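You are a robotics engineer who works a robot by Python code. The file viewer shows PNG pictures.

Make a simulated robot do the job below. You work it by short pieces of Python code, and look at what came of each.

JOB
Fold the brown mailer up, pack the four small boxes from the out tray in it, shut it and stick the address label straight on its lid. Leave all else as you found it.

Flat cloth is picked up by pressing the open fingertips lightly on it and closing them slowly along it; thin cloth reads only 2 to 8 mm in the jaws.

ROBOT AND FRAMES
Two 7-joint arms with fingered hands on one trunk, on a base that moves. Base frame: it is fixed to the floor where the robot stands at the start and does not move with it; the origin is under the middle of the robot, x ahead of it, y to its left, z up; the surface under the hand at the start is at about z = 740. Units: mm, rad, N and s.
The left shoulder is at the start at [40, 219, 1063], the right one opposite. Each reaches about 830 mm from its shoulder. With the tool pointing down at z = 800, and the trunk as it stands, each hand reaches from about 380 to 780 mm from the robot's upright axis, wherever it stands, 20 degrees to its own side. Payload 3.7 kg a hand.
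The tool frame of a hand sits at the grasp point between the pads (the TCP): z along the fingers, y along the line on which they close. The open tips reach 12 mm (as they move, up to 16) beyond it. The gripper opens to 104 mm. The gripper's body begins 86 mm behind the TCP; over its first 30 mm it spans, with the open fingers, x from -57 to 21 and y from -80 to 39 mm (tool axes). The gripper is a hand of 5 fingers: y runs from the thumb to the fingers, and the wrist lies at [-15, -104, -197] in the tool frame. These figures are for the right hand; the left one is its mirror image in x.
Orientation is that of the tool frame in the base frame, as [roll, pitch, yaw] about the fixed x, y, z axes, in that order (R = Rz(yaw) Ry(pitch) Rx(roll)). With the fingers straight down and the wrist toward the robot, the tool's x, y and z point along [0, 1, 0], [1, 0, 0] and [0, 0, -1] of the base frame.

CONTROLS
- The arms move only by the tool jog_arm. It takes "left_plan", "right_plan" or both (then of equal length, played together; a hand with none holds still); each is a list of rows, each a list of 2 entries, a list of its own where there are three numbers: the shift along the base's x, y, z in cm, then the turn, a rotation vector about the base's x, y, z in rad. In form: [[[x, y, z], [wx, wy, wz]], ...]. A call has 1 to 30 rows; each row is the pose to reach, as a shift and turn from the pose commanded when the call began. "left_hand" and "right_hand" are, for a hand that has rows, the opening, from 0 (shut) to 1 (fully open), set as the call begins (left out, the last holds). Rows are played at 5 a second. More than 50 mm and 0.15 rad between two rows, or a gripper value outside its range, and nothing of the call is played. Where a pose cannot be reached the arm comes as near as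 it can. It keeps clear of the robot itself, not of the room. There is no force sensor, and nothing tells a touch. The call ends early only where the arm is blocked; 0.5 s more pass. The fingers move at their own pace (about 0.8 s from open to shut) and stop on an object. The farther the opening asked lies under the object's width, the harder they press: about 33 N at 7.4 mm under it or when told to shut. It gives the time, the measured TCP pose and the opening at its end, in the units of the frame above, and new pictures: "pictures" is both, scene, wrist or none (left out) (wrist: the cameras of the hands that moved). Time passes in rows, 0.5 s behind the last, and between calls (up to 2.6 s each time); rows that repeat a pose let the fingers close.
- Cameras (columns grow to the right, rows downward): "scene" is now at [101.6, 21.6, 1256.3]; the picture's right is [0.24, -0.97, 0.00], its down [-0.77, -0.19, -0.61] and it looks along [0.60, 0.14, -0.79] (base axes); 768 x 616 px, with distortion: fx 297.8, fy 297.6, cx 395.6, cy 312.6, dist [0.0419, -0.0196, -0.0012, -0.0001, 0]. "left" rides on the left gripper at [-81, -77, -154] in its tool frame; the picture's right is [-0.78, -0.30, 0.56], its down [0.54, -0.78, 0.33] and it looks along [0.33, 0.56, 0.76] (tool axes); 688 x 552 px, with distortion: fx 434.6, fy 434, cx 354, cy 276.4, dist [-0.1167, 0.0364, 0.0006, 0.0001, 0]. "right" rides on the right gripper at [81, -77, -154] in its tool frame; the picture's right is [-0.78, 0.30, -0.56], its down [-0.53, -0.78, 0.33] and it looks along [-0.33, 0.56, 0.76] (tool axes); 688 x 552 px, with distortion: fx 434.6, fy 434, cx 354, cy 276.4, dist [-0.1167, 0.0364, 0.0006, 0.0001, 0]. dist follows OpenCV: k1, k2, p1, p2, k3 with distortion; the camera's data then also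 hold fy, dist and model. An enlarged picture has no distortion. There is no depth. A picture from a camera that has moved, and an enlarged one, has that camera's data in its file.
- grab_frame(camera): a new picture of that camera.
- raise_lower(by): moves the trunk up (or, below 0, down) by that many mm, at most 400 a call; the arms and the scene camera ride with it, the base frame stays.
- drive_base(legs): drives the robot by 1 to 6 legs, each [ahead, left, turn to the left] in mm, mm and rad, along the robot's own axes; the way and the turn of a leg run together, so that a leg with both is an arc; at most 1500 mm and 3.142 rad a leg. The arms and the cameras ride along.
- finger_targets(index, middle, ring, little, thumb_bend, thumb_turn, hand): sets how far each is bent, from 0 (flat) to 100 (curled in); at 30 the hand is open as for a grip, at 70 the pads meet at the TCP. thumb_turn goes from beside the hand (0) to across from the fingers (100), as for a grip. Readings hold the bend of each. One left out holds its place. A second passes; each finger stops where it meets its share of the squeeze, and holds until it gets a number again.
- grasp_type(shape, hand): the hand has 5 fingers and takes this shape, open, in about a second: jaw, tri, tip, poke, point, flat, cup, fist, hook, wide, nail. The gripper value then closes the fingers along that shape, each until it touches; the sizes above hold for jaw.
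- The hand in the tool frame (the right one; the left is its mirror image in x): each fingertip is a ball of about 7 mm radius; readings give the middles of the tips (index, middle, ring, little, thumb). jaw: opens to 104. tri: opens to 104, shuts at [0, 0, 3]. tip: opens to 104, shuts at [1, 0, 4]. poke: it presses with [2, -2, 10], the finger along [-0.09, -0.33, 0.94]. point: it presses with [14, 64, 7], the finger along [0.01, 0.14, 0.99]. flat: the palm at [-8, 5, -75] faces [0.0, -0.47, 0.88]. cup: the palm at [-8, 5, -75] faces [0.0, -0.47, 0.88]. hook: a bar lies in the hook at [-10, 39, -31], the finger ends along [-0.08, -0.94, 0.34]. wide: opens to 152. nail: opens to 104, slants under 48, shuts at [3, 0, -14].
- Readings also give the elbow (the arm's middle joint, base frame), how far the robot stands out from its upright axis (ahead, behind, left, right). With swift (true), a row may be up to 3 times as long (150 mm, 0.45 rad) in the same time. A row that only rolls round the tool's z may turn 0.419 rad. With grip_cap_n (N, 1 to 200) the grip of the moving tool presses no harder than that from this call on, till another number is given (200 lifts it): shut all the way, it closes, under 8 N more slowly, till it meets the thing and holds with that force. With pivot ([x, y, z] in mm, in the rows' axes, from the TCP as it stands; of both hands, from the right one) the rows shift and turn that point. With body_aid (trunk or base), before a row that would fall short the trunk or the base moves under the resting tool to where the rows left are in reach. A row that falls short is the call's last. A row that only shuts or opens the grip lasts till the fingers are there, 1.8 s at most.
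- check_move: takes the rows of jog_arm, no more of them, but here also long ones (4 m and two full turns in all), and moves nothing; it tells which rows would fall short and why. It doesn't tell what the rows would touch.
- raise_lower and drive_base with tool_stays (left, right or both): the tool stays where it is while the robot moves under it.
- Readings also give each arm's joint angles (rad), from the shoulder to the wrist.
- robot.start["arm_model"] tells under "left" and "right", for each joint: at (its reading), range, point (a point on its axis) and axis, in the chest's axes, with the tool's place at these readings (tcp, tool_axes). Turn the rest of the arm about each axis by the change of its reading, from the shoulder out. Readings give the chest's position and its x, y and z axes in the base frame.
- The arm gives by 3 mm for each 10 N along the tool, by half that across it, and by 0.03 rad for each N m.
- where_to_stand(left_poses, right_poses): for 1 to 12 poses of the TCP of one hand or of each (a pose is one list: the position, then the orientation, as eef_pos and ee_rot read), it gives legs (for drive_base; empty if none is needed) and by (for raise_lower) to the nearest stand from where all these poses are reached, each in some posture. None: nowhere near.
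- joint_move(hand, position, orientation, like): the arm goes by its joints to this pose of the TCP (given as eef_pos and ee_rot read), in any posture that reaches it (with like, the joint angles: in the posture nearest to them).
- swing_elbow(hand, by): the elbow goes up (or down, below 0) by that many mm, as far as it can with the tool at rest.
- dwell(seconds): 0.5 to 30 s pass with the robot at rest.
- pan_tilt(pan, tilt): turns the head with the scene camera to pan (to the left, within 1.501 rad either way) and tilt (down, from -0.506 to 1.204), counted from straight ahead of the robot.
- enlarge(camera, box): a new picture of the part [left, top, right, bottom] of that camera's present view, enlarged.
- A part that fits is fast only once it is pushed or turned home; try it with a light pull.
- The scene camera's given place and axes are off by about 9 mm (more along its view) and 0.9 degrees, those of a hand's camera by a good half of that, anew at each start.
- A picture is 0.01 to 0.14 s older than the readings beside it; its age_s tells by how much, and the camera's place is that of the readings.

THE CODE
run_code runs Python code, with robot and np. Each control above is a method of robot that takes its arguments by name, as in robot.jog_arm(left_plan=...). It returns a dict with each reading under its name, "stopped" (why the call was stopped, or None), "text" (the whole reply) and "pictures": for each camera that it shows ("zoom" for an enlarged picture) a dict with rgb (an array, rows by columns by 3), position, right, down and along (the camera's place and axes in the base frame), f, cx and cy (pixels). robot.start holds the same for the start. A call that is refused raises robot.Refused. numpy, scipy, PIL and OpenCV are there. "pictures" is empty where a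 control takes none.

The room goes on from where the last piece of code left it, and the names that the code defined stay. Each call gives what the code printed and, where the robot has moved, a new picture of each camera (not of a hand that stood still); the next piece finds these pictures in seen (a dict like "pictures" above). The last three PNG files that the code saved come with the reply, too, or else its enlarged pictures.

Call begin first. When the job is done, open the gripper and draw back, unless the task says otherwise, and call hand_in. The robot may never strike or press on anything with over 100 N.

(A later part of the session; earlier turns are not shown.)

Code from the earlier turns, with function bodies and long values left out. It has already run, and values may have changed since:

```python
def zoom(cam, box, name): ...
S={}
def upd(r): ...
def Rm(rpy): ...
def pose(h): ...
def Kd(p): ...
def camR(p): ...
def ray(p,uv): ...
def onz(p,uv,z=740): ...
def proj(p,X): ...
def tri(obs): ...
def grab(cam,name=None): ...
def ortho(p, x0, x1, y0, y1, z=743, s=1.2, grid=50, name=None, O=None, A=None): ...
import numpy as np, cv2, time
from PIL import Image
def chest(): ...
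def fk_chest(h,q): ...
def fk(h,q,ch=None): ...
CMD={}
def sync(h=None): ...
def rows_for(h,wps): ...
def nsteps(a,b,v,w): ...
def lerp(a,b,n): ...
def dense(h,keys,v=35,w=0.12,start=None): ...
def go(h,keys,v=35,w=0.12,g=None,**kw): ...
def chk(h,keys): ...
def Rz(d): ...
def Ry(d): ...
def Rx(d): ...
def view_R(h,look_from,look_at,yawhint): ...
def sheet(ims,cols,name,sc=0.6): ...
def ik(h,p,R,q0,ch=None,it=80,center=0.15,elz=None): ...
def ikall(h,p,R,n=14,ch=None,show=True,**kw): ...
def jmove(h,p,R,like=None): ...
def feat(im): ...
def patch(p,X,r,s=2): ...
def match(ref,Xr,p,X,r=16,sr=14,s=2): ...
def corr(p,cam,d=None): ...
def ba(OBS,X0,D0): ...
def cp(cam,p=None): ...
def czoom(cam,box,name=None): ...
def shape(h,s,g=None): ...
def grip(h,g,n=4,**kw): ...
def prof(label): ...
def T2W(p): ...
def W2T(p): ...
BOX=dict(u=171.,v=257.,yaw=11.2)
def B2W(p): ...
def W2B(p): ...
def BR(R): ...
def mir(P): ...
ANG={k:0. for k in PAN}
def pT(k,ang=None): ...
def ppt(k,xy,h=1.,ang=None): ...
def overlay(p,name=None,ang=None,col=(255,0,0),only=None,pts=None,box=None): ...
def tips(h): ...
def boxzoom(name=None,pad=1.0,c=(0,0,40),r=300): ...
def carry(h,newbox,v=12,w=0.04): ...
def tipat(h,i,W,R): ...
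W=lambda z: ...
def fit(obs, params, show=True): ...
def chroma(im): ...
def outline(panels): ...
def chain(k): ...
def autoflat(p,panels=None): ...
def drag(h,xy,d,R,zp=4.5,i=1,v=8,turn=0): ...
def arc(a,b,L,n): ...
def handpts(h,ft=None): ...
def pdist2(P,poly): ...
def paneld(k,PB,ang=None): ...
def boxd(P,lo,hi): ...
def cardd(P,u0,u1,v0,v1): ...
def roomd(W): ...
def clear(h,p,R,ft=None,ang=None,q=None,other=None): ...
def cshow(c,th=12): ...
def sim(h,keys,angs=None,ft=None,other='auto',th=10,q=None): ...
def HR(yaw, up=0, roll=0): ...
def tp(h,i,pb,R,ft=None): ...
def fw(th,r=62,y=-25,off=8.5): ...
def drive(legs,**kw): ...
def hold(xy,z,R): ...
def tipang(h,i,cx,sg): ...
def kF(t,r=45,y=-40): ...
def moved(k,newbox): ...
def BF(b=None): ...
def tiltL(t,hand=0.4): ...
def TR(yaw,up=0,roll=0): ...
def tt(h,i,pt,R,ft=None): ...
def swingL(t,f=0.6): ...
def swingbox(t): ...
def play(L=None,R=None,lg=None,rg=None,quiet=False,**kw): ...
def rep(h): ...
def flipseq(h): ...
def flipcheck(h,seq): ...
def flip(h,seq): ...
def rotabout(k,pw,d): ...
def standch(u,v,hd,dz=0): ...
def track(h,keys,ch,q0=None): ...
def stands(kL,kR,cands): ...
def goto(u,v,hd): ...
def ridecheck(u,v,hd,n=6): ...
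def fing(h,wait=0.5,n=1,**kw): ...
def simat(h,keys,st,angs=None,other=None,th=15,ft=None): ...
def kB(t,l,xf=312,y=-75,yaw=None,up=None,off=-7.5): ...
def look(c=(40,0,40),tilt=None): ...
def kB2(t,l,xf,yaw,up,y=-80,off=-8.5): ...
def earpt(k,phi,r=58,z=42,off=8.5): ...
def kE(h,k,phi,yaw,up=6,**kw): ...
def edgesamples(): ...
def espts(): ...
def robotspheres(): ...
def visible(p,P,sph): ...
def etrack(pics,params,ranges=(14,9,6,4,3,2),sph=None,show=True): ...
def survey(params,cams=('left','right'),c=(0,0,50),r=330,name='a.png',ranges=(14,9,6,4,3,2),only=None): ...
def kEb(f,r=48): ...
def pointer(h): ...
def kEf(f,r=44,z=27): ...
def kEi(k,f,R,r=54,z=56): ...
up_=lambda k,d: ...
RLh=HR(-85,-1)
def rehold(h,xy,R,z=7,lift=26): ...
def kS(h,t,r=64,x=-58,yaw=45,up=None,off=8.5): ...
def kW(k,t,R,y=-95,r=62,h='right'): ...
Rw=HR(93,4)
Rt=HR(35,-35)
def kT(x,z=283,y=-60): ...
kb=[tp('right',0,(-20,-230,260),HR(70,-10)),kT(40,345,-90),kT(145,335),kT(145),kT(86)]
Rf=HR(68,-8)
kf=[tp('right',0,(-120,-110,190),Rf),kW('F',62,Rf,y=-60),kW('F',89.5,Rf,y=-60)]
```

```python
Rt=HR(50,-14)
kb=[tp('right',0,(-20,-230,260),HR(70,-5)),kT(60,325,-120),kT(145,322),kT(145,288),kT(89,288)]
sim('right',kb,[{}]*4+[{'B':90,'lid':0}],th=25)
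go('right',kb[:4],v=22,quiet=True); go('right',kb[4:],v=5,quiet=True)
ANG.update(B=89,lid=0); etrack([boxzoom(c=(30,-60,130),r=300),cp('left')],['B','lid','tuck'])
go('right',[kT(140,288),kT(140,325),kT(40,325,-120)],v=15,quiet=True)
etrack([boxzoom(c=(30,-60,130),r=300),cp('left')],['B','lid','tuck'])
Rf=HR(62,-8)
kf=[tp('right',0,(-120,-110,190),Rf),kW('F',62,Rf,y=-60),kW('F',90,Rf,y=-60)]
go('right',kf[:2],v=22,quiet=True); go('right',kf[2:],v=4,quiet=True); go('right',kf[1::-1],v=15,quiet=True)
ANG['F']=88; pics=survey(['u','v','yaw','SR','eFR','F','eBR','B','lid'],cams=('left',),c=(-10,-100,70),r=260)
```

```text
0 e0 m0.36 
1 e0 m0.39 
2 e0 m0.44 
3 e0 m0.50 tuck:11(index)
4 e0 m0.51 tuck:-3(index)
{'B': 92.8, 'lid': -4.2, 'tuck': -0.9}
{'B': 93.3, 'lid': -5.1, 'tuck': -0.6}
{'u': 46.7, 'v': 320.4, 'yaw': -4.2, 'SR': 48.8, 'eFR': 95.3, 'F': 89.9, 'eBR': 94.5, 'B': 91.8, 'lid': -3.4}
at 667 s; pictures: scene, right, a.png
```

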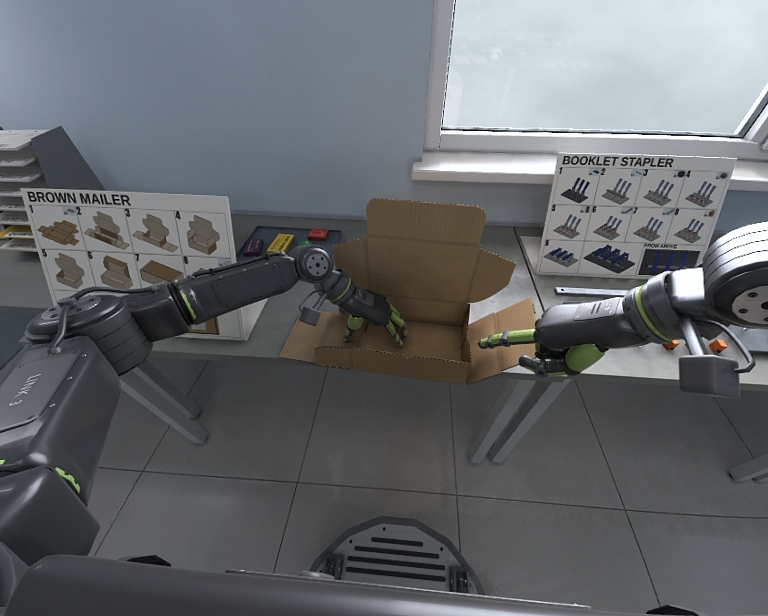

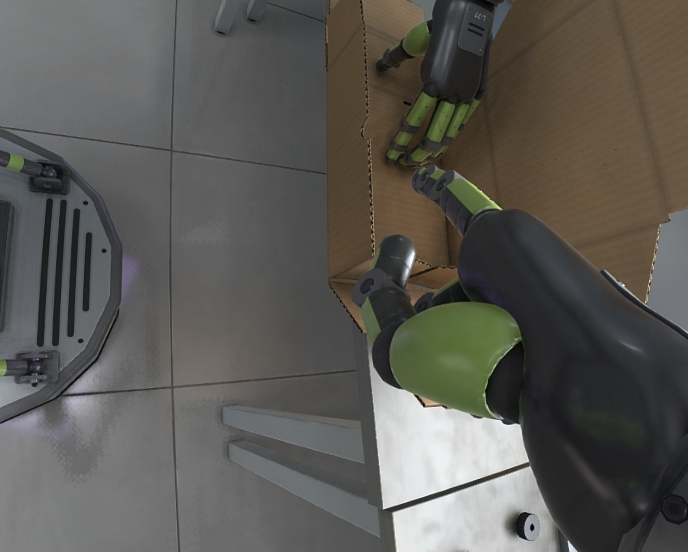

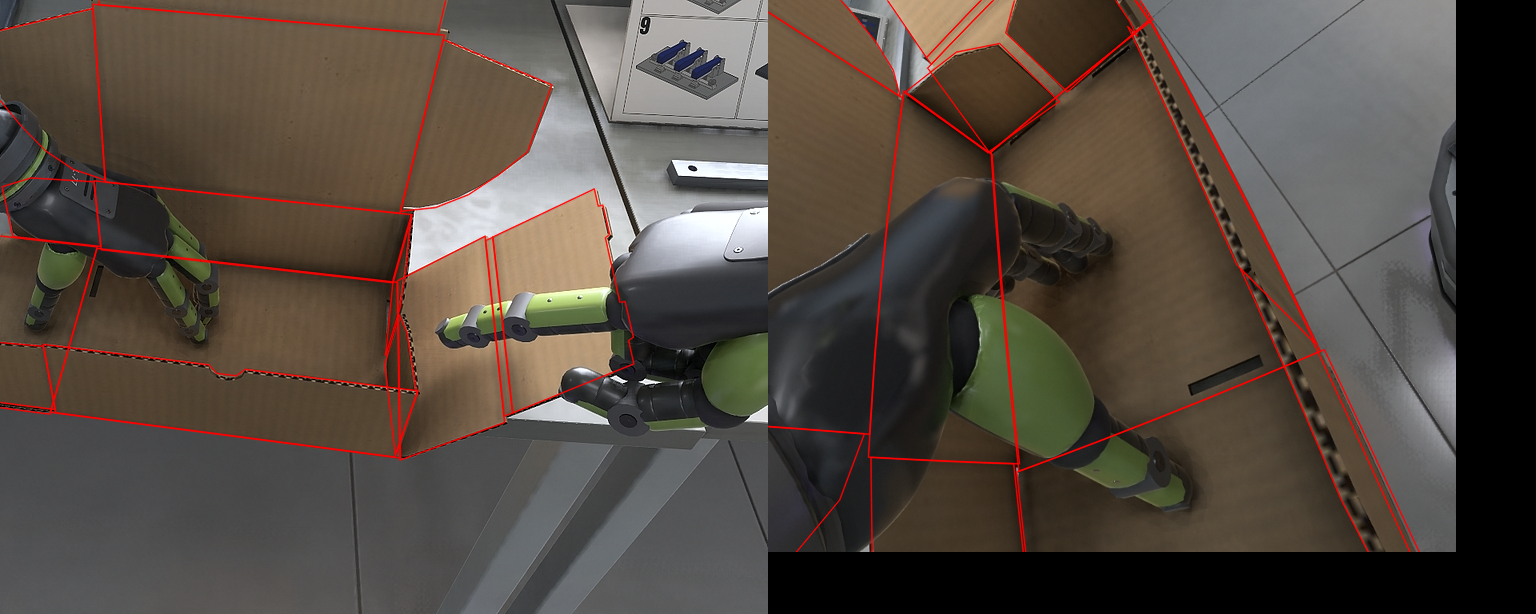

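```python
import time
import inspect
print({k:(v if not isinstance(v,list) else np.round(v,2).tolist()) for k,v in S.items() if k not in('text','pictures')})
print(BOX,{k:v for k,v in ANG.items() if v})
pics=survey(['u','v','yaw','F','B','lid','eFR','eBR','SR'],cams=('left','right'))
Image.fromarray(pics[0]['rgb']).save('b.png')
Image.fromarray(cp('scene')['rgb']).save('c.png')
```

```text
{'stopped': None, 'time_s': 666.9, 'left_eef_pos': [356.7, 9.8, 753.6], 'left_ee_rot': [3.13, -0.01, 0.2], 'left_grip_width': 103.6, 'left_shape': 'jaw', 'left_bend': [30.0, 30.0, 30.0, 31.0, 30.0, 97.0], 'left_fingertips': [[-6.0, 58.0, 2.9], [11.5, 58.3, 4.3], [27.7, 59.4, 0.8], [43.1, 56.3, -17.8], [-0.1, -60.4, 1.9]], 'left_joint angles': [1.25, 0.62, -1.46, 1.44, 1.82, -1.0, -0.9], 'left_elbow': [104.1, 276.3, 988.2], 'right_eef_pos': [238.7, -292.1, 921.4], 'right_ee_rot': [-3.0, 0.0, 2.76], 'right_grip_width': 46.8, 'right_shape': 'fingers', 'right_bend': [0.0, 100.0, 100.0, 100.0, 100.0, 85.0], 'right_fingertips': [[12.1, 96.0, -25.2], [-8.6, -6.9, -56.9], [-24.1, -10.5, -63.0], [-36.0, -9.0, -67.0], [19.3, 35.2, -33.7]], 'right_joint angles': [1.23, 1.21, -0.92, 2.35, 1.66, -1.38, 0.11], 'right_elbow': [131.0, -629.9, 1039.9], 'trunk travel left (down, up)': [-304.0, 167.0], 'robot x, y, heading': [-121.3, -157.1, 0.17], 'stands out': [563.0, 396.0, 456.0, 583.0], 'chest position': [-117.3, -157.6, 1067.9], 'chest axes': [[0.98, 0.17, -0.0], [-0.17, 0.98, 0.0], [0.0, -0.0, 1.0]], 'head pan, tilt': [0.07, 0.83], 'arm_model': {'left': {'at': [0.11868, 1.52315, 0.55292, 2.29022, 1.55631, -1.61722, 0.69412], 'range': [[-1.15192, 2.96706], [-0.40143, 2.56563], [-2.56563, 2.56563], [0.03491, 2.51327], [-2.86234, 2.86234], [-2.00713, 2.00713], [-3.00197, 3.00197]], 'point': [[39.1,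 148.8, 0.9], [39.1, 217.3, 1.0], [39.7, 312.4, -3.3], [56.6, 534.7, -1.0], [121.8, 490.0, 53.2], [238.2, 362.5, 152.3], [271.3, 362.6, 108.4]], 'axis': [[0.0, -1.0, -0.0017], [0.9929, -0.0002, 0.1193], [-0.0057, -0.9989, 0.0456], [0.6228, -0.0392, -0.7814], [-0.5847, 0.6403, -0.4981], [-0.5107, -0.7676, -0.3872], [-0.6025, -0.0017, 0.7981]], 'slides': [False, False, False, False, False, False, False], 'tcp': [342.8, 348.0, -44.8], 'tool_axes': [[0.0002, 1.0, 0.0022], [1.0, -0.0002, 0.0008], [0.0008, 0.0022, -1.0]]}, 'right': {'at': [1.75929, 0.30596, -1.25542, 1.94674, -1.92981, 1.87064, -1.62543], 'range': [[-1.15192, 2.96706], [-0.40143, 2.56563], [-2.56563, 2.56563], [0.03491, 2.51327], [-2.86234, 2.86234], [-2.00713, 2.00713], [-3.00197, 3.00197]], 'point': [[39.1, -152.4, 0.4], [39.1, -221.0, 0.2], [128.2, -249.6, 17.3], [340.6, -298.5, 64.2], [346.9, -208.1, 95.4], [319.7, -18.3, 149.0], [352.8, -18.2, 105.1]], 'axis': [[0.0, -1.0, -0.0017], [0.1882, 0.0017, -0.9821], [0.9365, -0.3015, 0.1789], [-0.2707, -0.2974, 0.9156], [-0.1366, 0.9533, 0.2693], [-0.797, 0.0557, -0.6014], [0.6024, 0.002, -0.7982]], 'slides': [False, False, False, False, False, False, False], 'tcp': [424.3, -2.8, -48.1], 'tool_axes': [[-0.0004, 1.0, 0.0022], [1.0, 0.0004, 0.0007], [0.0007, 0.0022, -1.0]]}}, "left joints allow a turn about the tool's z of": [2.09, -3.49], "right joints allow a turn about the tool's z of": [0.52, -3.32], 'left hand out of reach, approached as far as the arm can': 'row 1', 'right hand out of reach, approached as far as the arm can': 'row 5 (row 5: joint 4 at its end (1 is at the shoulder); short by 9.0 mm and 0.0 rad)'}
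{'u': 46.659963125552245, 'v': 320.4489941808914, 'yaw': -4.236718823638887, 'tilt': 0, 'pitch': 0, 'z': 0, 'roll': 0} {'F': 89.92399839580521, 'B': 91.83038479651566, 'lid': -3.4227360948614174, 'tuck': -0.6024453463400841, 'eFR': 95.31967881082629, 'eBR': 94.52762068624966, 'dR': -0.14823673832282955, 'SR': 48.7874476685308, 'IR': 0.09888814400523312}
{'u': 46.4, 'v': 320.5, 'yaw': -4.3, 'F': 89.5, 'B': 91.2, 'lid': -2.4, 'eFR': 95.7, 'eBR': 95.4, 'SR': 49.1}
at 667 s; pictures: a.png, b.png, c.png
```

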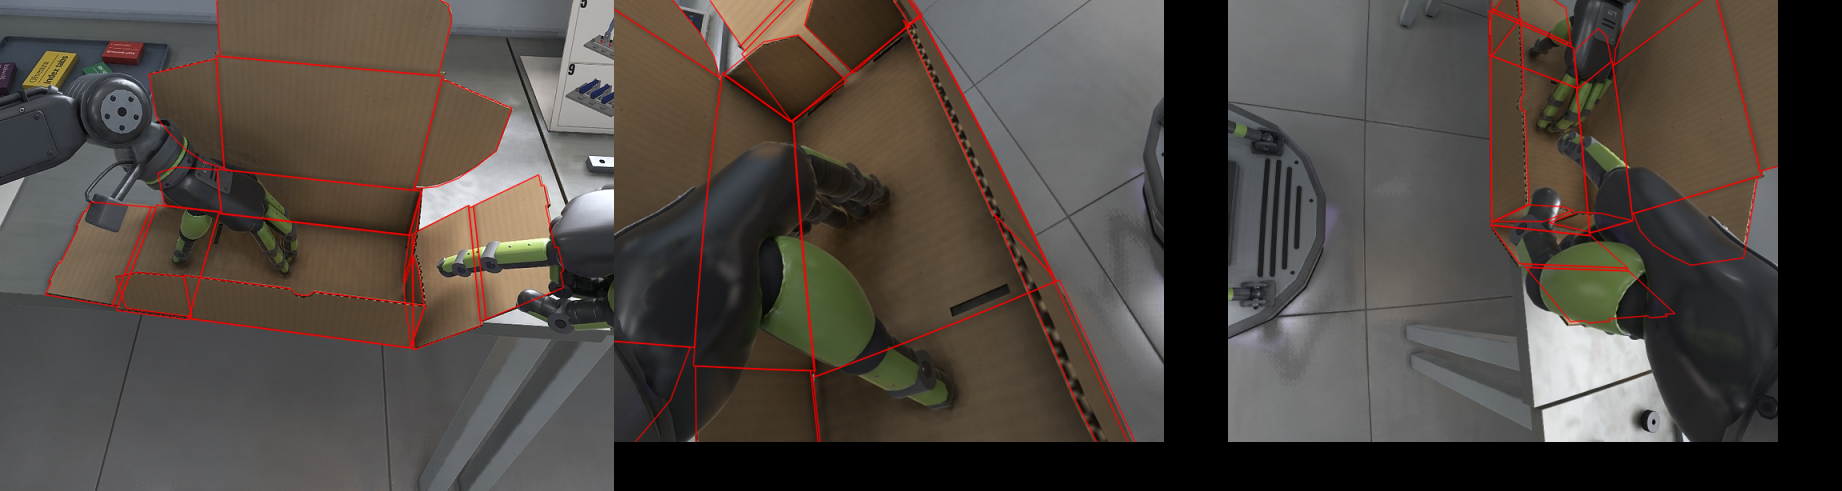

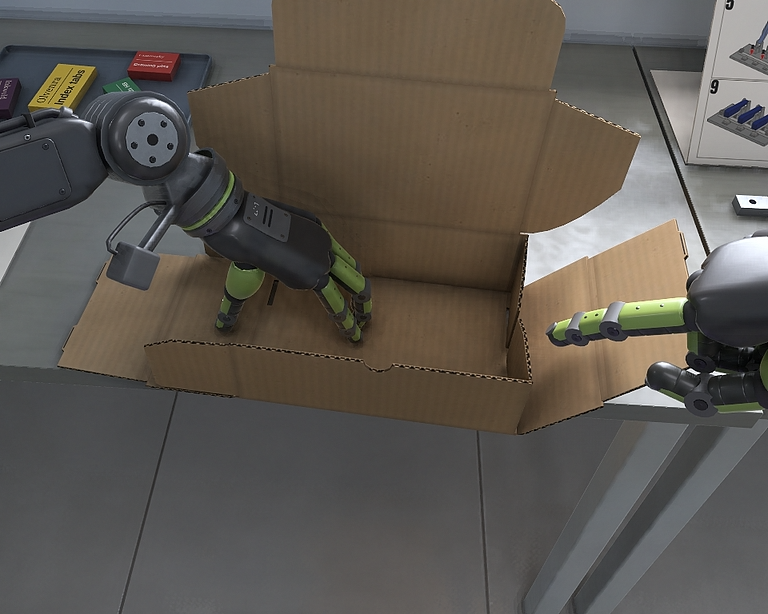

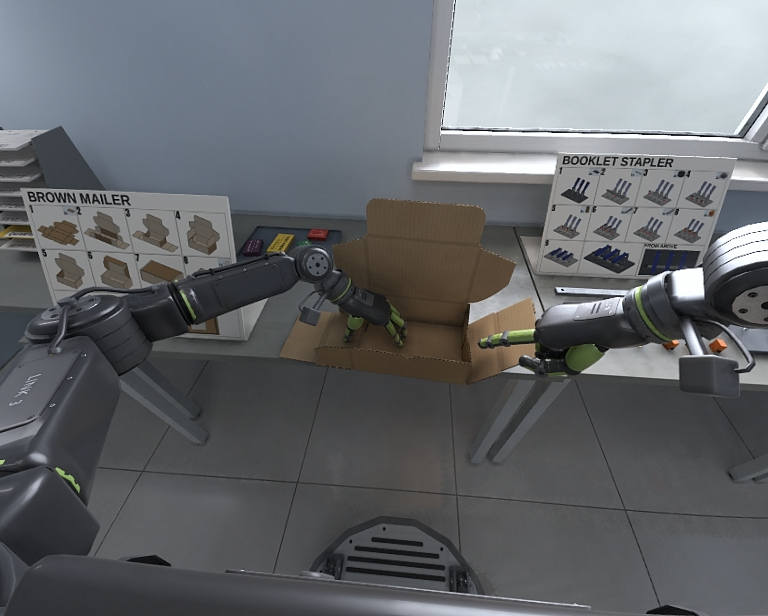

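```python
p,R=CMD['right']
go('right',[(p+BF()[1]@np.array([-20,-30,70.]),HR(65,5))])
shape('right','jaw',1.0)
FM={}
for b in (10,20,30,40,50,60,66):
    fing('right',n=2 if b==10 else 1,index=b,middle=b,ring=b,little=b,thumb_bend=b)
    FM[b]=np.array(S['right_fingertips']); print(b,S['right_bend'],FM[b].round().tolist())
shape('right','jaw',1.0)
print(S['right_fingertips'])
```

```text
right B [-173.5 -232.5  252.2] err [-0.6  0.7  2.9] rot 0.3 w 46.8 q 1.23 1.53 -0.74 2.35 2.05 -1.19 -0.20
10 [9.0, 10.0, 10.0, 9.0, 13.0, 97.0] [[10.0, 86.0, -13.0], [-11.0, 92.0, -8.0], [-32.0, 86.0, -14.0], [-50.0, 70.0, -29.0], [-1.0, -73.0, -5.0]]
20 [22.0, 20.0, 20.0, 23.0, 21.0, 98.0] [[7.0, 70.0, -2.0], [-11.0, 76.0, 1.0], [-29.0, 73.0, -6.0], [-46.0, 62.0, -22.0], [-1.0, -68.0, -2.0]]
30 [31.0, 30.0, 30.0, 31.0, 34.0, 97.0] [[6.0, 57.0, 3.0], [-10.0, 59.0, 4.0], [-26.0, 59.0, 0.0], [-43.0, 56.0, -18.0], [1.0, -59.0, 1.0]]
40 [39.0, 39.0, 40.0, 43.0, 40.0, 97.0] [[6.0, 47.0, 3.0], [-11.0, 47.0, 4.0], [-28.0, 46.0, 0.0], [-42.0, 43.0, -13.0], [2.0, -48.0, 3.0]]
50 [50.0, 50.0, 50.0, 50.0, 50.0, 98.0] [[6.0, 33.0, 4.0], [-10.0, 34.0, 4.0], [-28.0, 34.0, 0.0], [-43.0, 35.0, -13.0], [5.0, -34.0, 2.0]]
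60 [60.0, 60.0, 60.0, 60.0, 59.0, 98.0] [[6.0, 20.0, 3.0], [-11.0, 20.0, 4.0], [-29.0, 21.0, 0.0], [-43.0, 21.0, -12.0], [5.0, -22.0, 3.0]]
66 [66.0, 67.0, 66.0, 66.0, 65.0, 98.0] [[7.0, 11.0, 4.0], [-11.0, 12.0, 3.0], [-28.0, 13.0, 0.0], [-43.0, 14.0, -11.0], [6.0, -14.0, 4.0]]
[[5.8, 58.2, 3.8], [-10.9, 58.7, 4.1], [-27.5, 59.9, 0.9], [-43.5, 56.9, -19.6], [-0.4, -59.2, 2.3]]
at 687 s; pictures: scene, right
```

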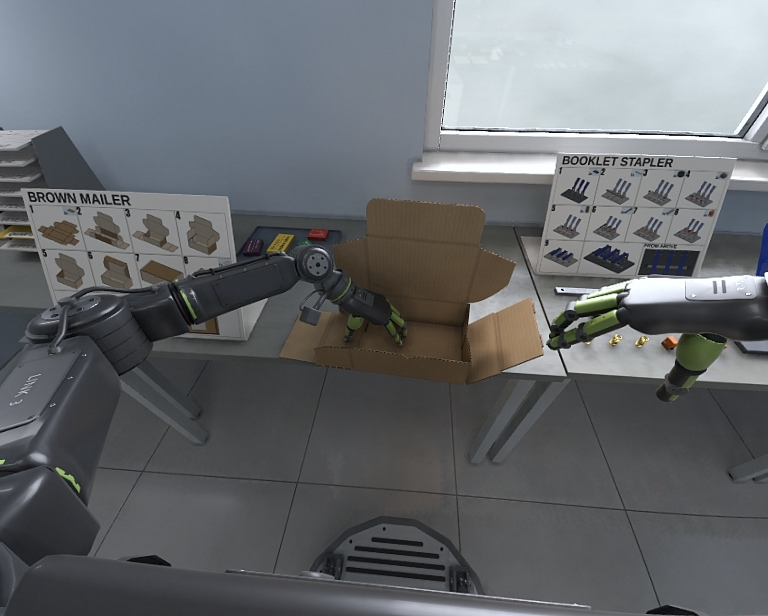

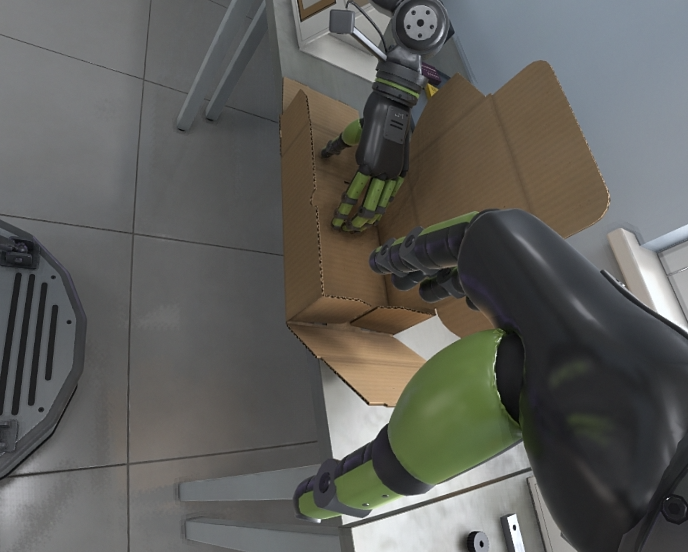

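```python
src='''
def ftj(h,fb,tb):
    f=np.array([[6,59-1.3*(fb-30.),3.5],[-11,59.5-1.3*(fb-30),4],[-28,60-1.3*(fb-30),0.3],[-43,57-1.2*(fb-30),-15],[2,-60+1.29*(tb-30),2.5]])
    return f*np.array([1 if h=='right' else -1,1,1])
def kR(h,s,tau,up,fb=30,tb=30,r=60,yaw=90,x=0,off=7.,roll=0):
    sd='R' if h=='right' else 'L'; sg=-1 if h=='right' else 1
    a=dict(ANG); a.update({'S'+sd:s,'T'+sd:tau/2,'I'+sd:tau/2})
    pb=ppt('I'+sd,(x,sg*(203+r)),-off,a)[0]; R=HR(-sg*yaw,up,roll); ft=ftj(h,fb,tb)
    k=tp(h,1,pb,R,ft)
    return k,{kk:a[kk] for kk in ('S'+sd,'T'+sd,'I'+sd)},ft
def simR(h,seq,st=None,th=12,other=True):
    q=np.array(S[h+'_joint angles']); cur=CMD[h]; ch=standch(*st) if st else None; h2='left' if h=='right' else 'right'
    for a in seq:
        k,an,ft=kR(h,**a) if isinstance(a,dict) else kR(h,*a)
        for w in dense(h,[k],60,0.3,start=cur): q,e,m,pts=ik(h,w[0],w[1],q,ch,it=14)
        cur=k; A=dict(ANG); A.update(an); T=W2B(ft@k[1].T+k[0])
        print(a,'e%.0f m%.2f'%(e,m),'tip',T[1].round(),'thumb',T[4].round(),cshow(clear(h,k[0],k[1],ft,A,None if st else q,CMD[h2] if other else None),th))
    print(np.round(q,2))
'''
exec(src); open('lib9.py','w').write(src)
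seq=[(42,0,48,30,50),(55,0,48,30,50),(70,0,48,30,50),(90,0,48,30,50),(90,30,45,30,50),(90,60,36,30,50),(90,90,24,30,55),(90,110,18,33,55),(90,130,12,42,55),(90,150,6,54,55),(90,165,3,64,55),(90,180,0,76,55)]
simR('right',seq)
print(chk('right',[kR('right',*a)[0] for a in seq])[:900])
```

```text
(42, 0, 48, 30, 50) e0 m0.33 tip [   0. -231.   92.] thumb [ -13. -295.   23.] IR:-5(middle)
(55, 0, 48, 30, 50) e0 m0.36 tip [   0. -208.  115.] thumb [ -13. -272.   47.] IR:-1(middle)
(70, 0, 48, 30, 50) e0 m0.42 tip [   0. -175.  135.] thumb [ -13. -239.   66.] IR:-1(middle)
(90, 0, 48, 30, 50) e0 m0.51 tip [  -0. -126.  146.] thumb [ -13. -190.   77.] IR:-1(middle)
(90, 30, 45, 30, 50) e0 m0.58 tip [  0. -93. 142.] thumb [ -13. -161.   77.] IR:-1(middle)
(90, 60, 36, 30, 50) e0 m0.64 tip [ -0. -67. 122.] thumb [ -13. -144.   68.] IR:-1(middle)
(90, 90, 24, 30, 55) e0 m0.68 tip [  0. -54.  92.] thumb [ -13. -134.   58.] IR:-1(middle) SR:7(thumb)
(90, 110, 18, 33, 55) e0 m0.70 tip [  0. -54.  70.] thumb [ -13. -134.   46.] IR:-1(middle) SR:6(thumb)
(90, 130, 12, 42, 55) e0 m0.72 tip [  0. -61.  50.] thumb [ -13. -132.   37.] IR:-1(index) SR:4(thumb)
(90, 150, 6, 54, 55) e0 m0.73 tip [  0. -75.  34.] thumb [ -13. -131.   29.] IR:-2(index) SR:4(thumb)
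(90, 165, 3, 64, 55) e0 m0.74 tip [  0. -89.  25.] thumb [ -13. -132.   24.] IR:-2(index) SR:4(thumb) eFR:10(index) eBR:10(middle)
(90, 180, 0, 76, 55) e0 m0.75 tip [  -0. -104.   20.] thumb [ -13. -131.   22.] eFR:-5(index) eBR:-4(ring) IR:-2(index) SR:4(thumb) base:10(middle) TR:11(thumb) table:12(middle)
[ 0.9  0.7 -1.   1.6  1.5 -1.3 -0.8]
every row is in reach
right fingertips at the last pose, as now bent (base frame): [[357.0, -122.0, 763.0], [374.0, -119.0, 762.0], [389.0, -117.0, 765.0], [406.0, -118.0, 786.0], [375.0, -238.0, 764.0]]
at 689 s; pictures: scene
```

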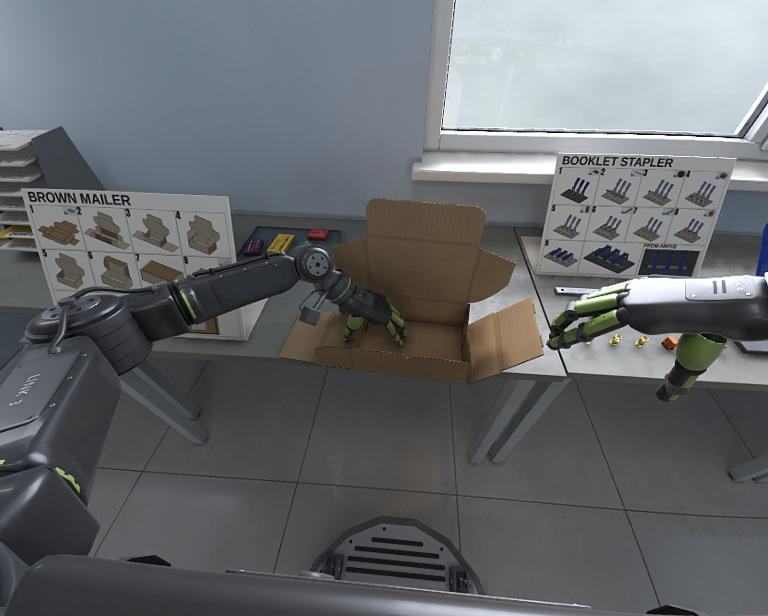

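```python
fing('right',n=1,index=30,middle=30,ring=30,little=30,thumb_bend=50)
k0=kR('right',42,0,48,30,50)[0]; A=BF()[1]
keys=[(k0[0]+A@np.array([-20,-35,110.]),k0[1]),(k0[0]+A@np.array([0,-30,8.]),k0[1]),k0]
sim('right',keys)
go('right',keys,v=30,w=0.1)
keys=[kR('right',s,0,48,30,50)[0] for s in (50,60,70,80,90)]
go('right',keys,v=12)
ANG.update(SR=90)
pics=survey(['SR','eFR','eBR','F','B'],cams=('left','right'))
```

```text
0 e0 m0.36 
1 e0 m0.22 
2 e0 m0.28 
right B [ -10.8 -272.9   51.9] err [0.2 1.  1.4] rot 0.3 w 78.2 q 0.63 0.88 -0.62 1.03 2.52 -1.55 -1.74
right B [ -10.4 -168.1  105.9] err [0.6 0.7 1.4] rot 0.3 w 77.9 q 0.63 0.84 -0.61 1.41 2.45 -1.24 -1.49
{'SR': 89.8, 'eFR': 95.6, 'eBR': 96.0, 'F': 89.9, 'B': 92.2}
at 699 s; pictures: scene, right, a.png
```

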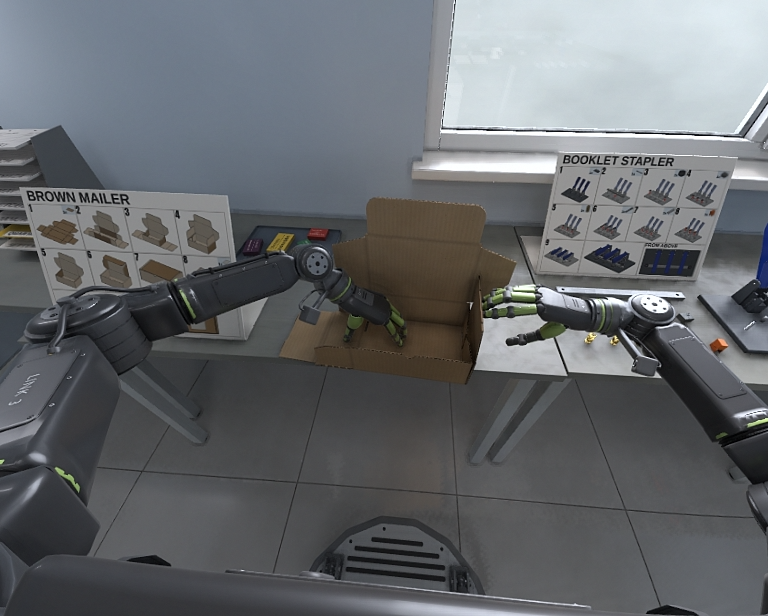

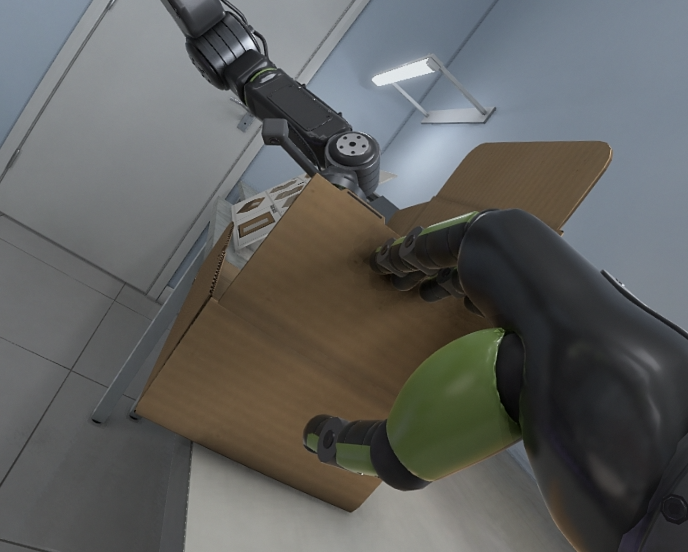

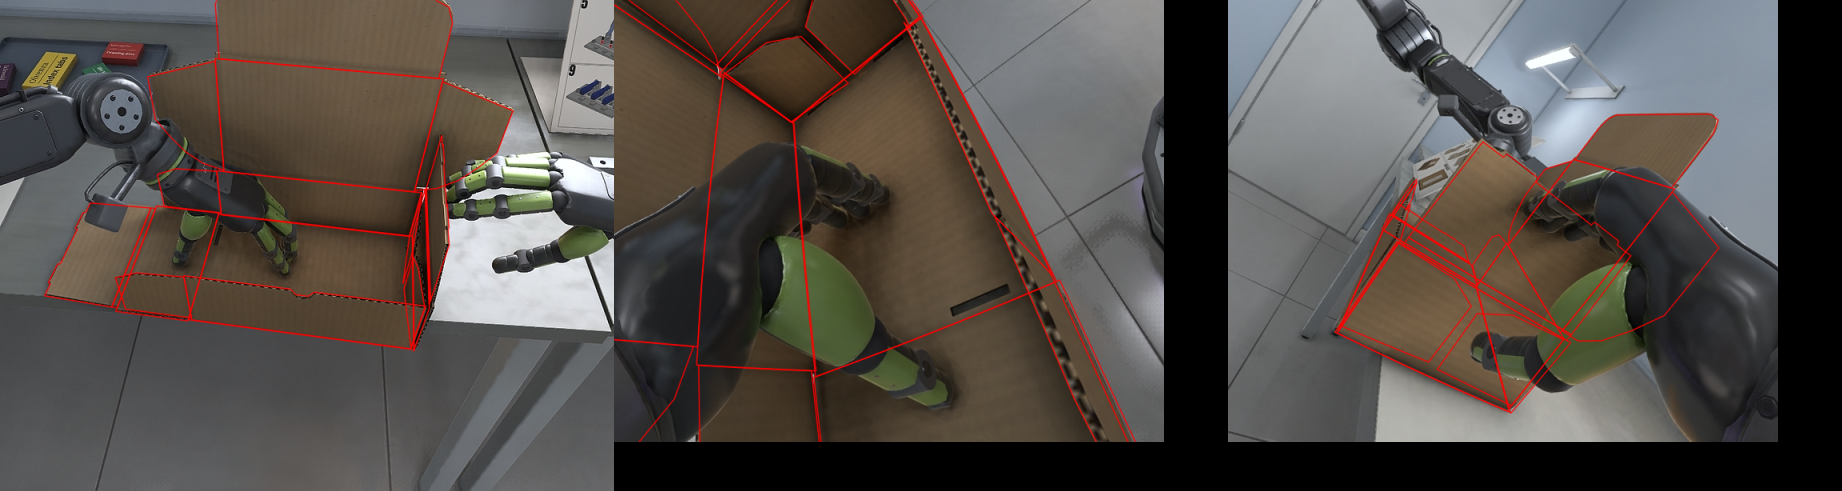

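```python
keys=[kR('right',91,t,u,30,50)[0] for t,u in ((10,47),(20,46),(30,45),(40,42),(50,39),(60,36),(70,32))]
go('right',keys,v=8)
ANG.update(SR=91,TR=35,IR=35)
pics=survey(['u','v','yaw','SR','TR','IR','F','B'],cams=('left','right'))
print(W2B(tips('right')).round(1))
```

```text
right B [ -10.2 -110.7   86.1] err [0.8 0.9 2.3] rot 0.4 w 77.9 q 0.80 0.81 -0.82 1.55 2.15 -1.07 -1.23
{'u': 46.5, 'v': 320.6, 'yaw': -4.4, 'SR': 89.5, 'TR': 21.2, 'IR': 49.9, 'F': 88.8, 'B': 91.8}
[[ -16.   -59.5  113.8]
 [   1.3  -57.8  114.9]
 [  17.2  -59.8  117.3]
 [  33.9  -72.9  131.1]
 [ -15.  -138.4   65.6]]
at 702 s; pictures: scene, right, a.png
```

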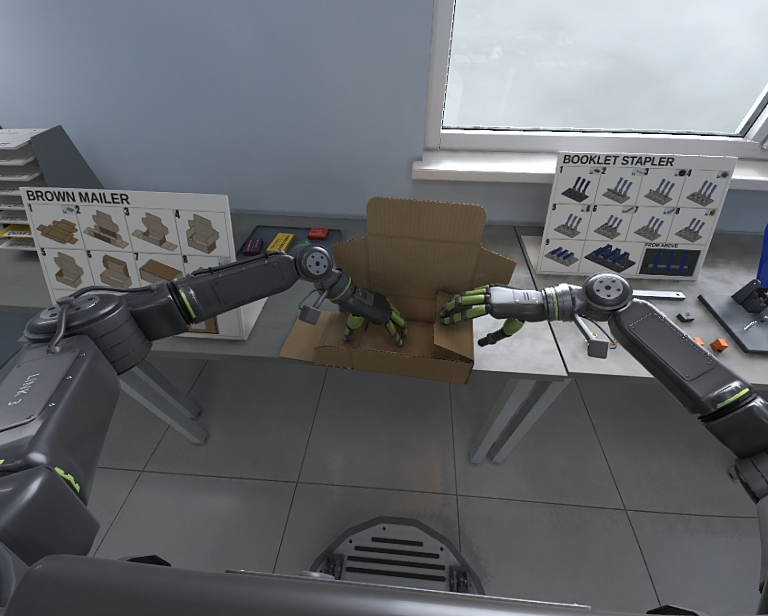

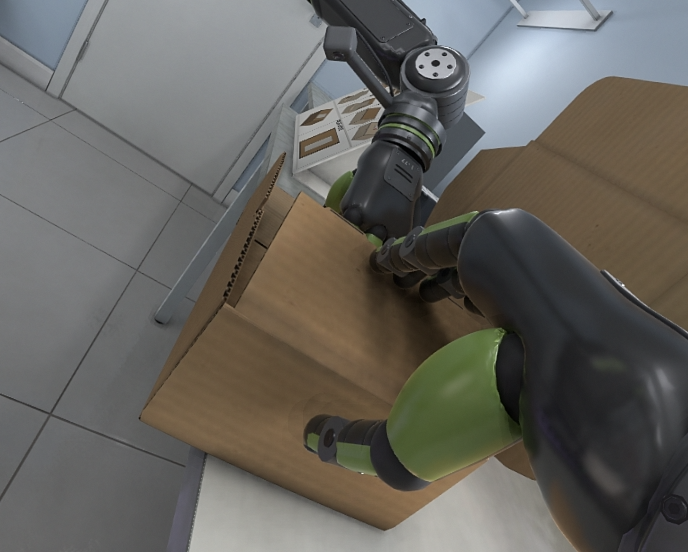

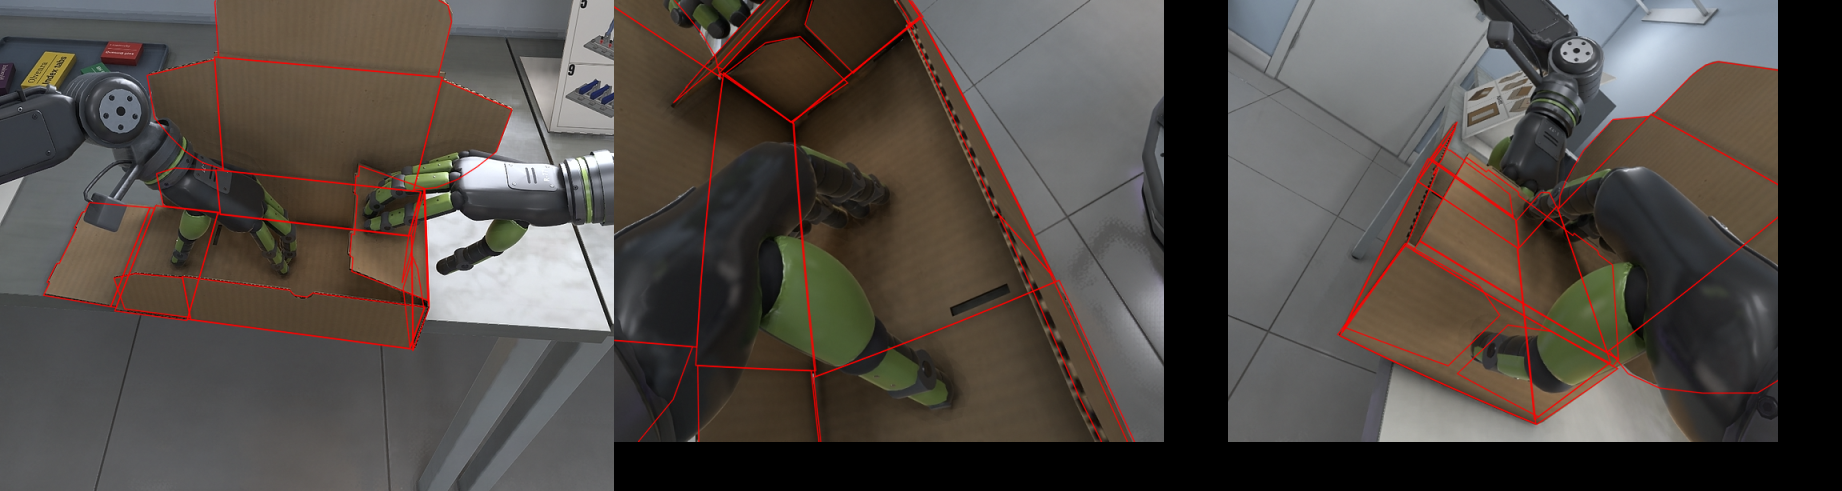

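```python
keys=[kR('right',90,t,u,30,50)[0] for t,u in ((80,28),(90,24))]
go('right',keys,v=8)
fing('right',n=1,thumb_bend=57)
keys=[kR('right',90,t,u,31,57)[0] for t,u in ((100,21),(108,18))]
go('right',keys,v=6)
ANG.update(SR=90,TR=50,IR=58)
pics=survey(['u','v','yaw','SR','TR','IR','F','B'],cams=('left','right'))
print(W2B(tips('right')).round(1),S['right_bend'])
```

```text
right B [ -10.7 -108.9   74.2] err [0.3 0.8 2.5] rot 0.3 w 78.4 q 0.87 0.81 -0.90 1.58 2.01 -1.07 -1.10
right B [ -11.4 -108.8   61.9] err [-0.4  1.4  3.5] rot 0.2 w 68.5 q 0.92 0.79 -0.96 1.59 1.91 -1.08 -1.02
{'u': 46.5, 'v': 320.5, 'yaw': -4.4, 'SR': 89.6, 'TR': 76.6, 'IR': 27.5, 'F': 90.0, 'B': 91.3}
[[ -17.6  -53.7   76.7]
 [  -0.1  -51.2   76.5]
 [  16.4  -51.5   79.6]
 [  33.2  -60.9   96. ]
 [ -14.7 -132.6   51.4]] [31.0, 29.0, 30.0, 32.0, 58.0, 97.0]
at 706 s; pictures: scene, right, a.png
```

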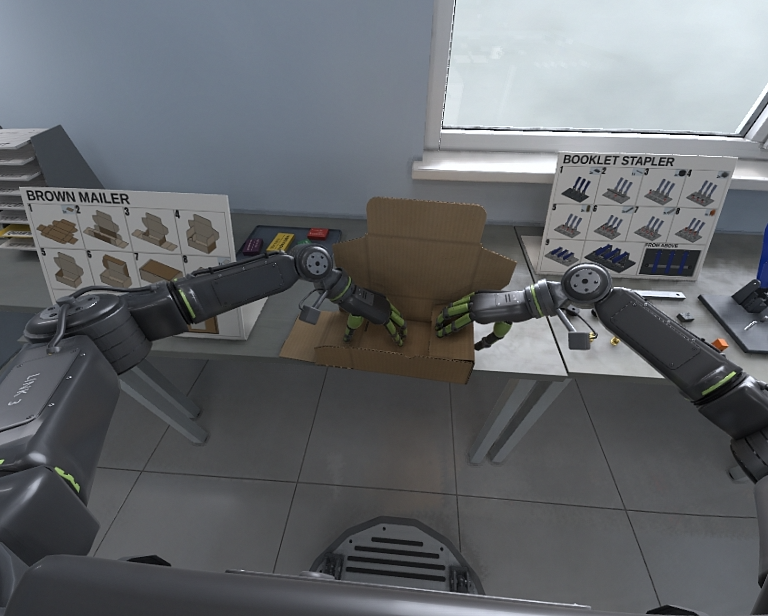

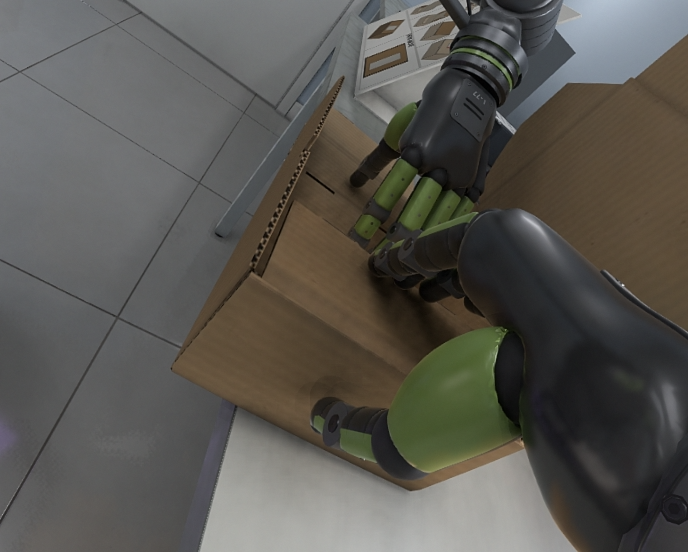

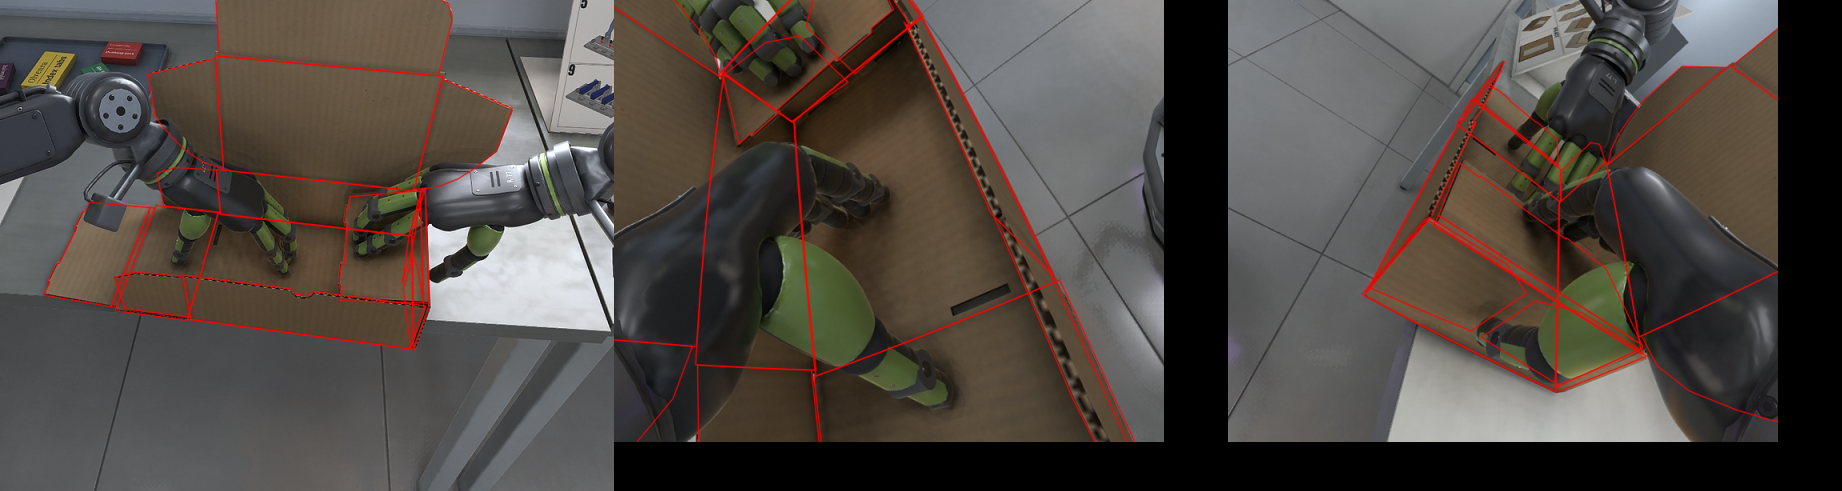

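```python
src='''
def rollstep(h,t,up,tb=58,ty=129.,r=60,yaw=90,x=0,dz=-2):
    k,an,ft=kR(h,90,t,up,30,tb,r=r,yaw=yaw,x=x); T=W2B(ft@k[1].T+k[0])
    gap=(abs(T[4][1])-ty)/np.cos(np.radians(up))/np.sin(np.radians(yaw)); fb=30+gap/1.3
    k,an,ft=kR(h,90,t,up,fb,tb,r=r,yaw=yaw,x=x)
    go(h,[(k[0]+[0,0,dz],k[1])],v=5,quiet=True)
    fb=float(min(fb,85)); fing(h,wait=0,index=fb,middle=fb,ring=fb,little=fb-4,thumb_bend=tb)
    T=W2B(tips(h)); print(t,'fb %.0f'%fb,S[h+'_bend'],'tip',T[1].round(1),'thumb',T[4].round(1)); ANG.update(an)
'''
exec(src); open('lib9.py','a').write(src)
try:
    for t,u in ((116,16),(124,14),(132,12),(140,9),(148,6)): rollstep('right',t,u)
except Exception as e: print('ERR',repr(e))
pics=survey(['u','v','yaw','SR','TR','IR','F','B'],cams=('left','right'))
```

```text
116 fb 36 [34.0, 35.0, 35.0, 32.0, 49.0, 97.0] tip [  0.2 -53.   65.6] thumb [ -15.9 -128.8   43.4]
124 fb 39 [37.0, 36.0, 38.0, 36.0, 49.0, 98.0] tip [  0.3 -54.6  59.8] thumb [ -17.1 -129.9   37.6]
132 fb 42 [42.0, 38.0, 41.0, 38.0, 49.0, 98.0] tip [  0.7 -57.2  49.4] thumb [ -16.1 -130.7   34.6]
140 fb 47 [43.0, 37.0, 46.0, 42.0, 51.0, 98.0] tip [  0.3 -56.2  44.5] thumb [ -16.  -128.7   33.8]
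148 fb 51 [50.0, 48.0, 51.0, 47.0, 54.0, 98.0] tip [ -1.8 -66.5  39.7] thumb [ -16.5 -126.7   31.6]
{'u': 46.3, 'v': 320.1, 'yaw': -4.4, 'SR': 87.9, 'TR': 23.3, 'IR': 115.7, 'F': 89.0, 'B': 91.2}
at 717 s; pictures: scene, right, a.png
```

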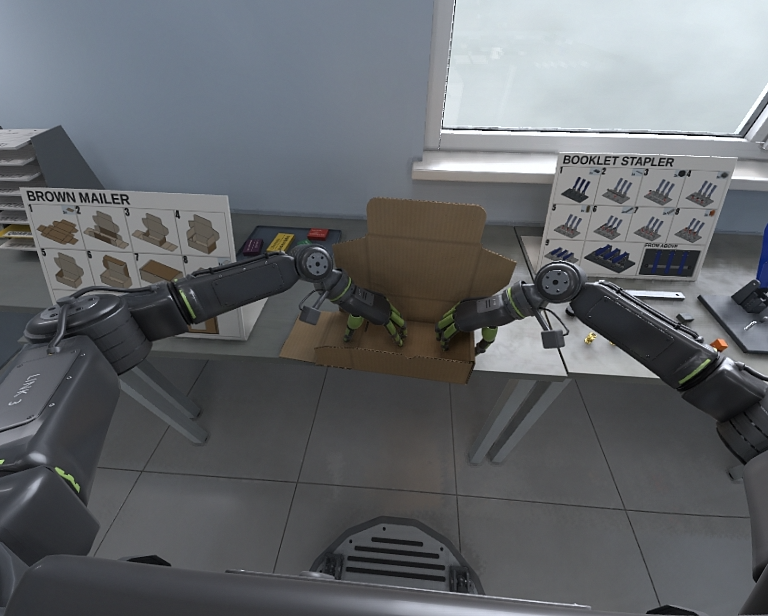

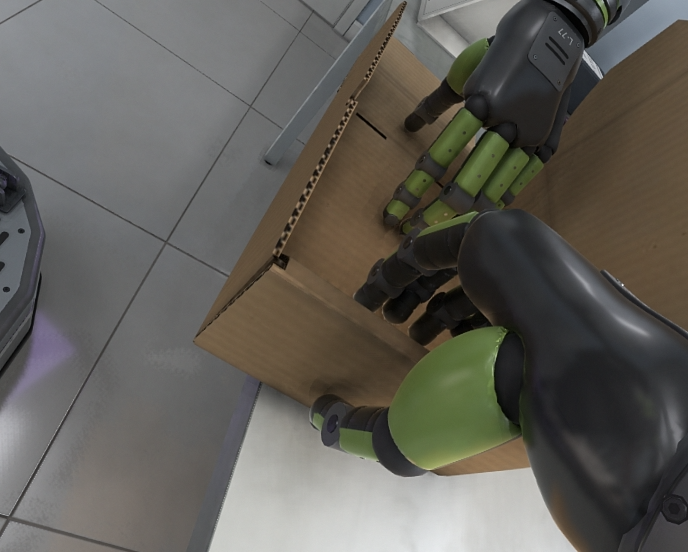

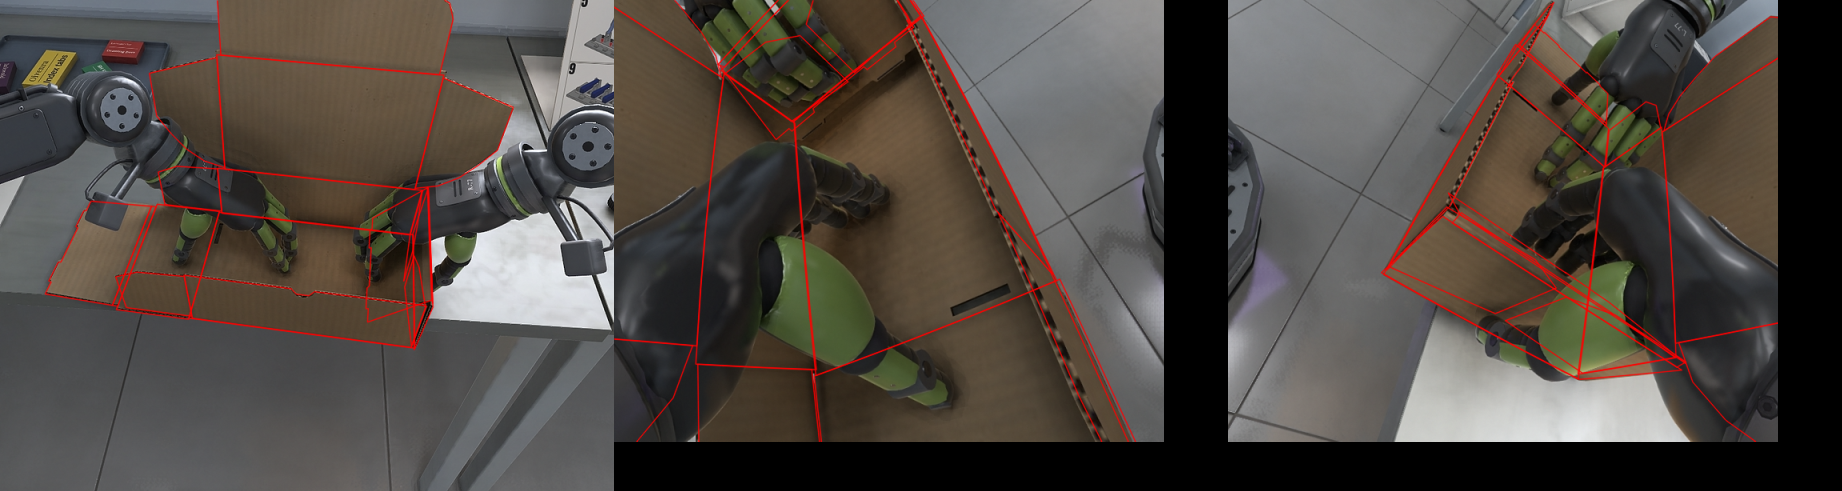

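```python
try:
    for t,u in ((154,5),(160,4),(166,3)): rollstep('right',t,u,ty=128)
except Exception as e: print('ERR',repr(e))
robot.dwell(seconds=0.5)
pics=survey(['SR','TR','IR','F','B'],cams=('left','right'),name=None)
z1=czoom('left',[40,0,420,260]); z2=boxzoom(c=(0,-100,40),r=130)
sheet([z1['rgb'],z2['rgb']],2,'a.png',sc=1)
```

```text
154 fb 56 [58.0, 55.0, 56.0, 52.0, 57.0, 98.0] tip [  1.1 -75.7  33.5] thumb [ -15.9 -126.8   28. ]
160 fb 60 [56.0, 59.0, 60.0, 56.0, 58.0, 98.0] tip [  0.8 -81.6  28.4] thumb [ -15.3 -126.9   25.3]
166 fb 65 [60.0, 61.0, 63.0, 60.0, 57.0, 100.0] tip [ -0.9 -85.2  25.1] thumb [ -11.6 -127.9   23.1]
{'SR': 89.3, 'TR': 85.1, 'IR': 63.7, 'F': 89.9, 'B': 91.0}
at 723 s; pictures: scene, right, a.png
```

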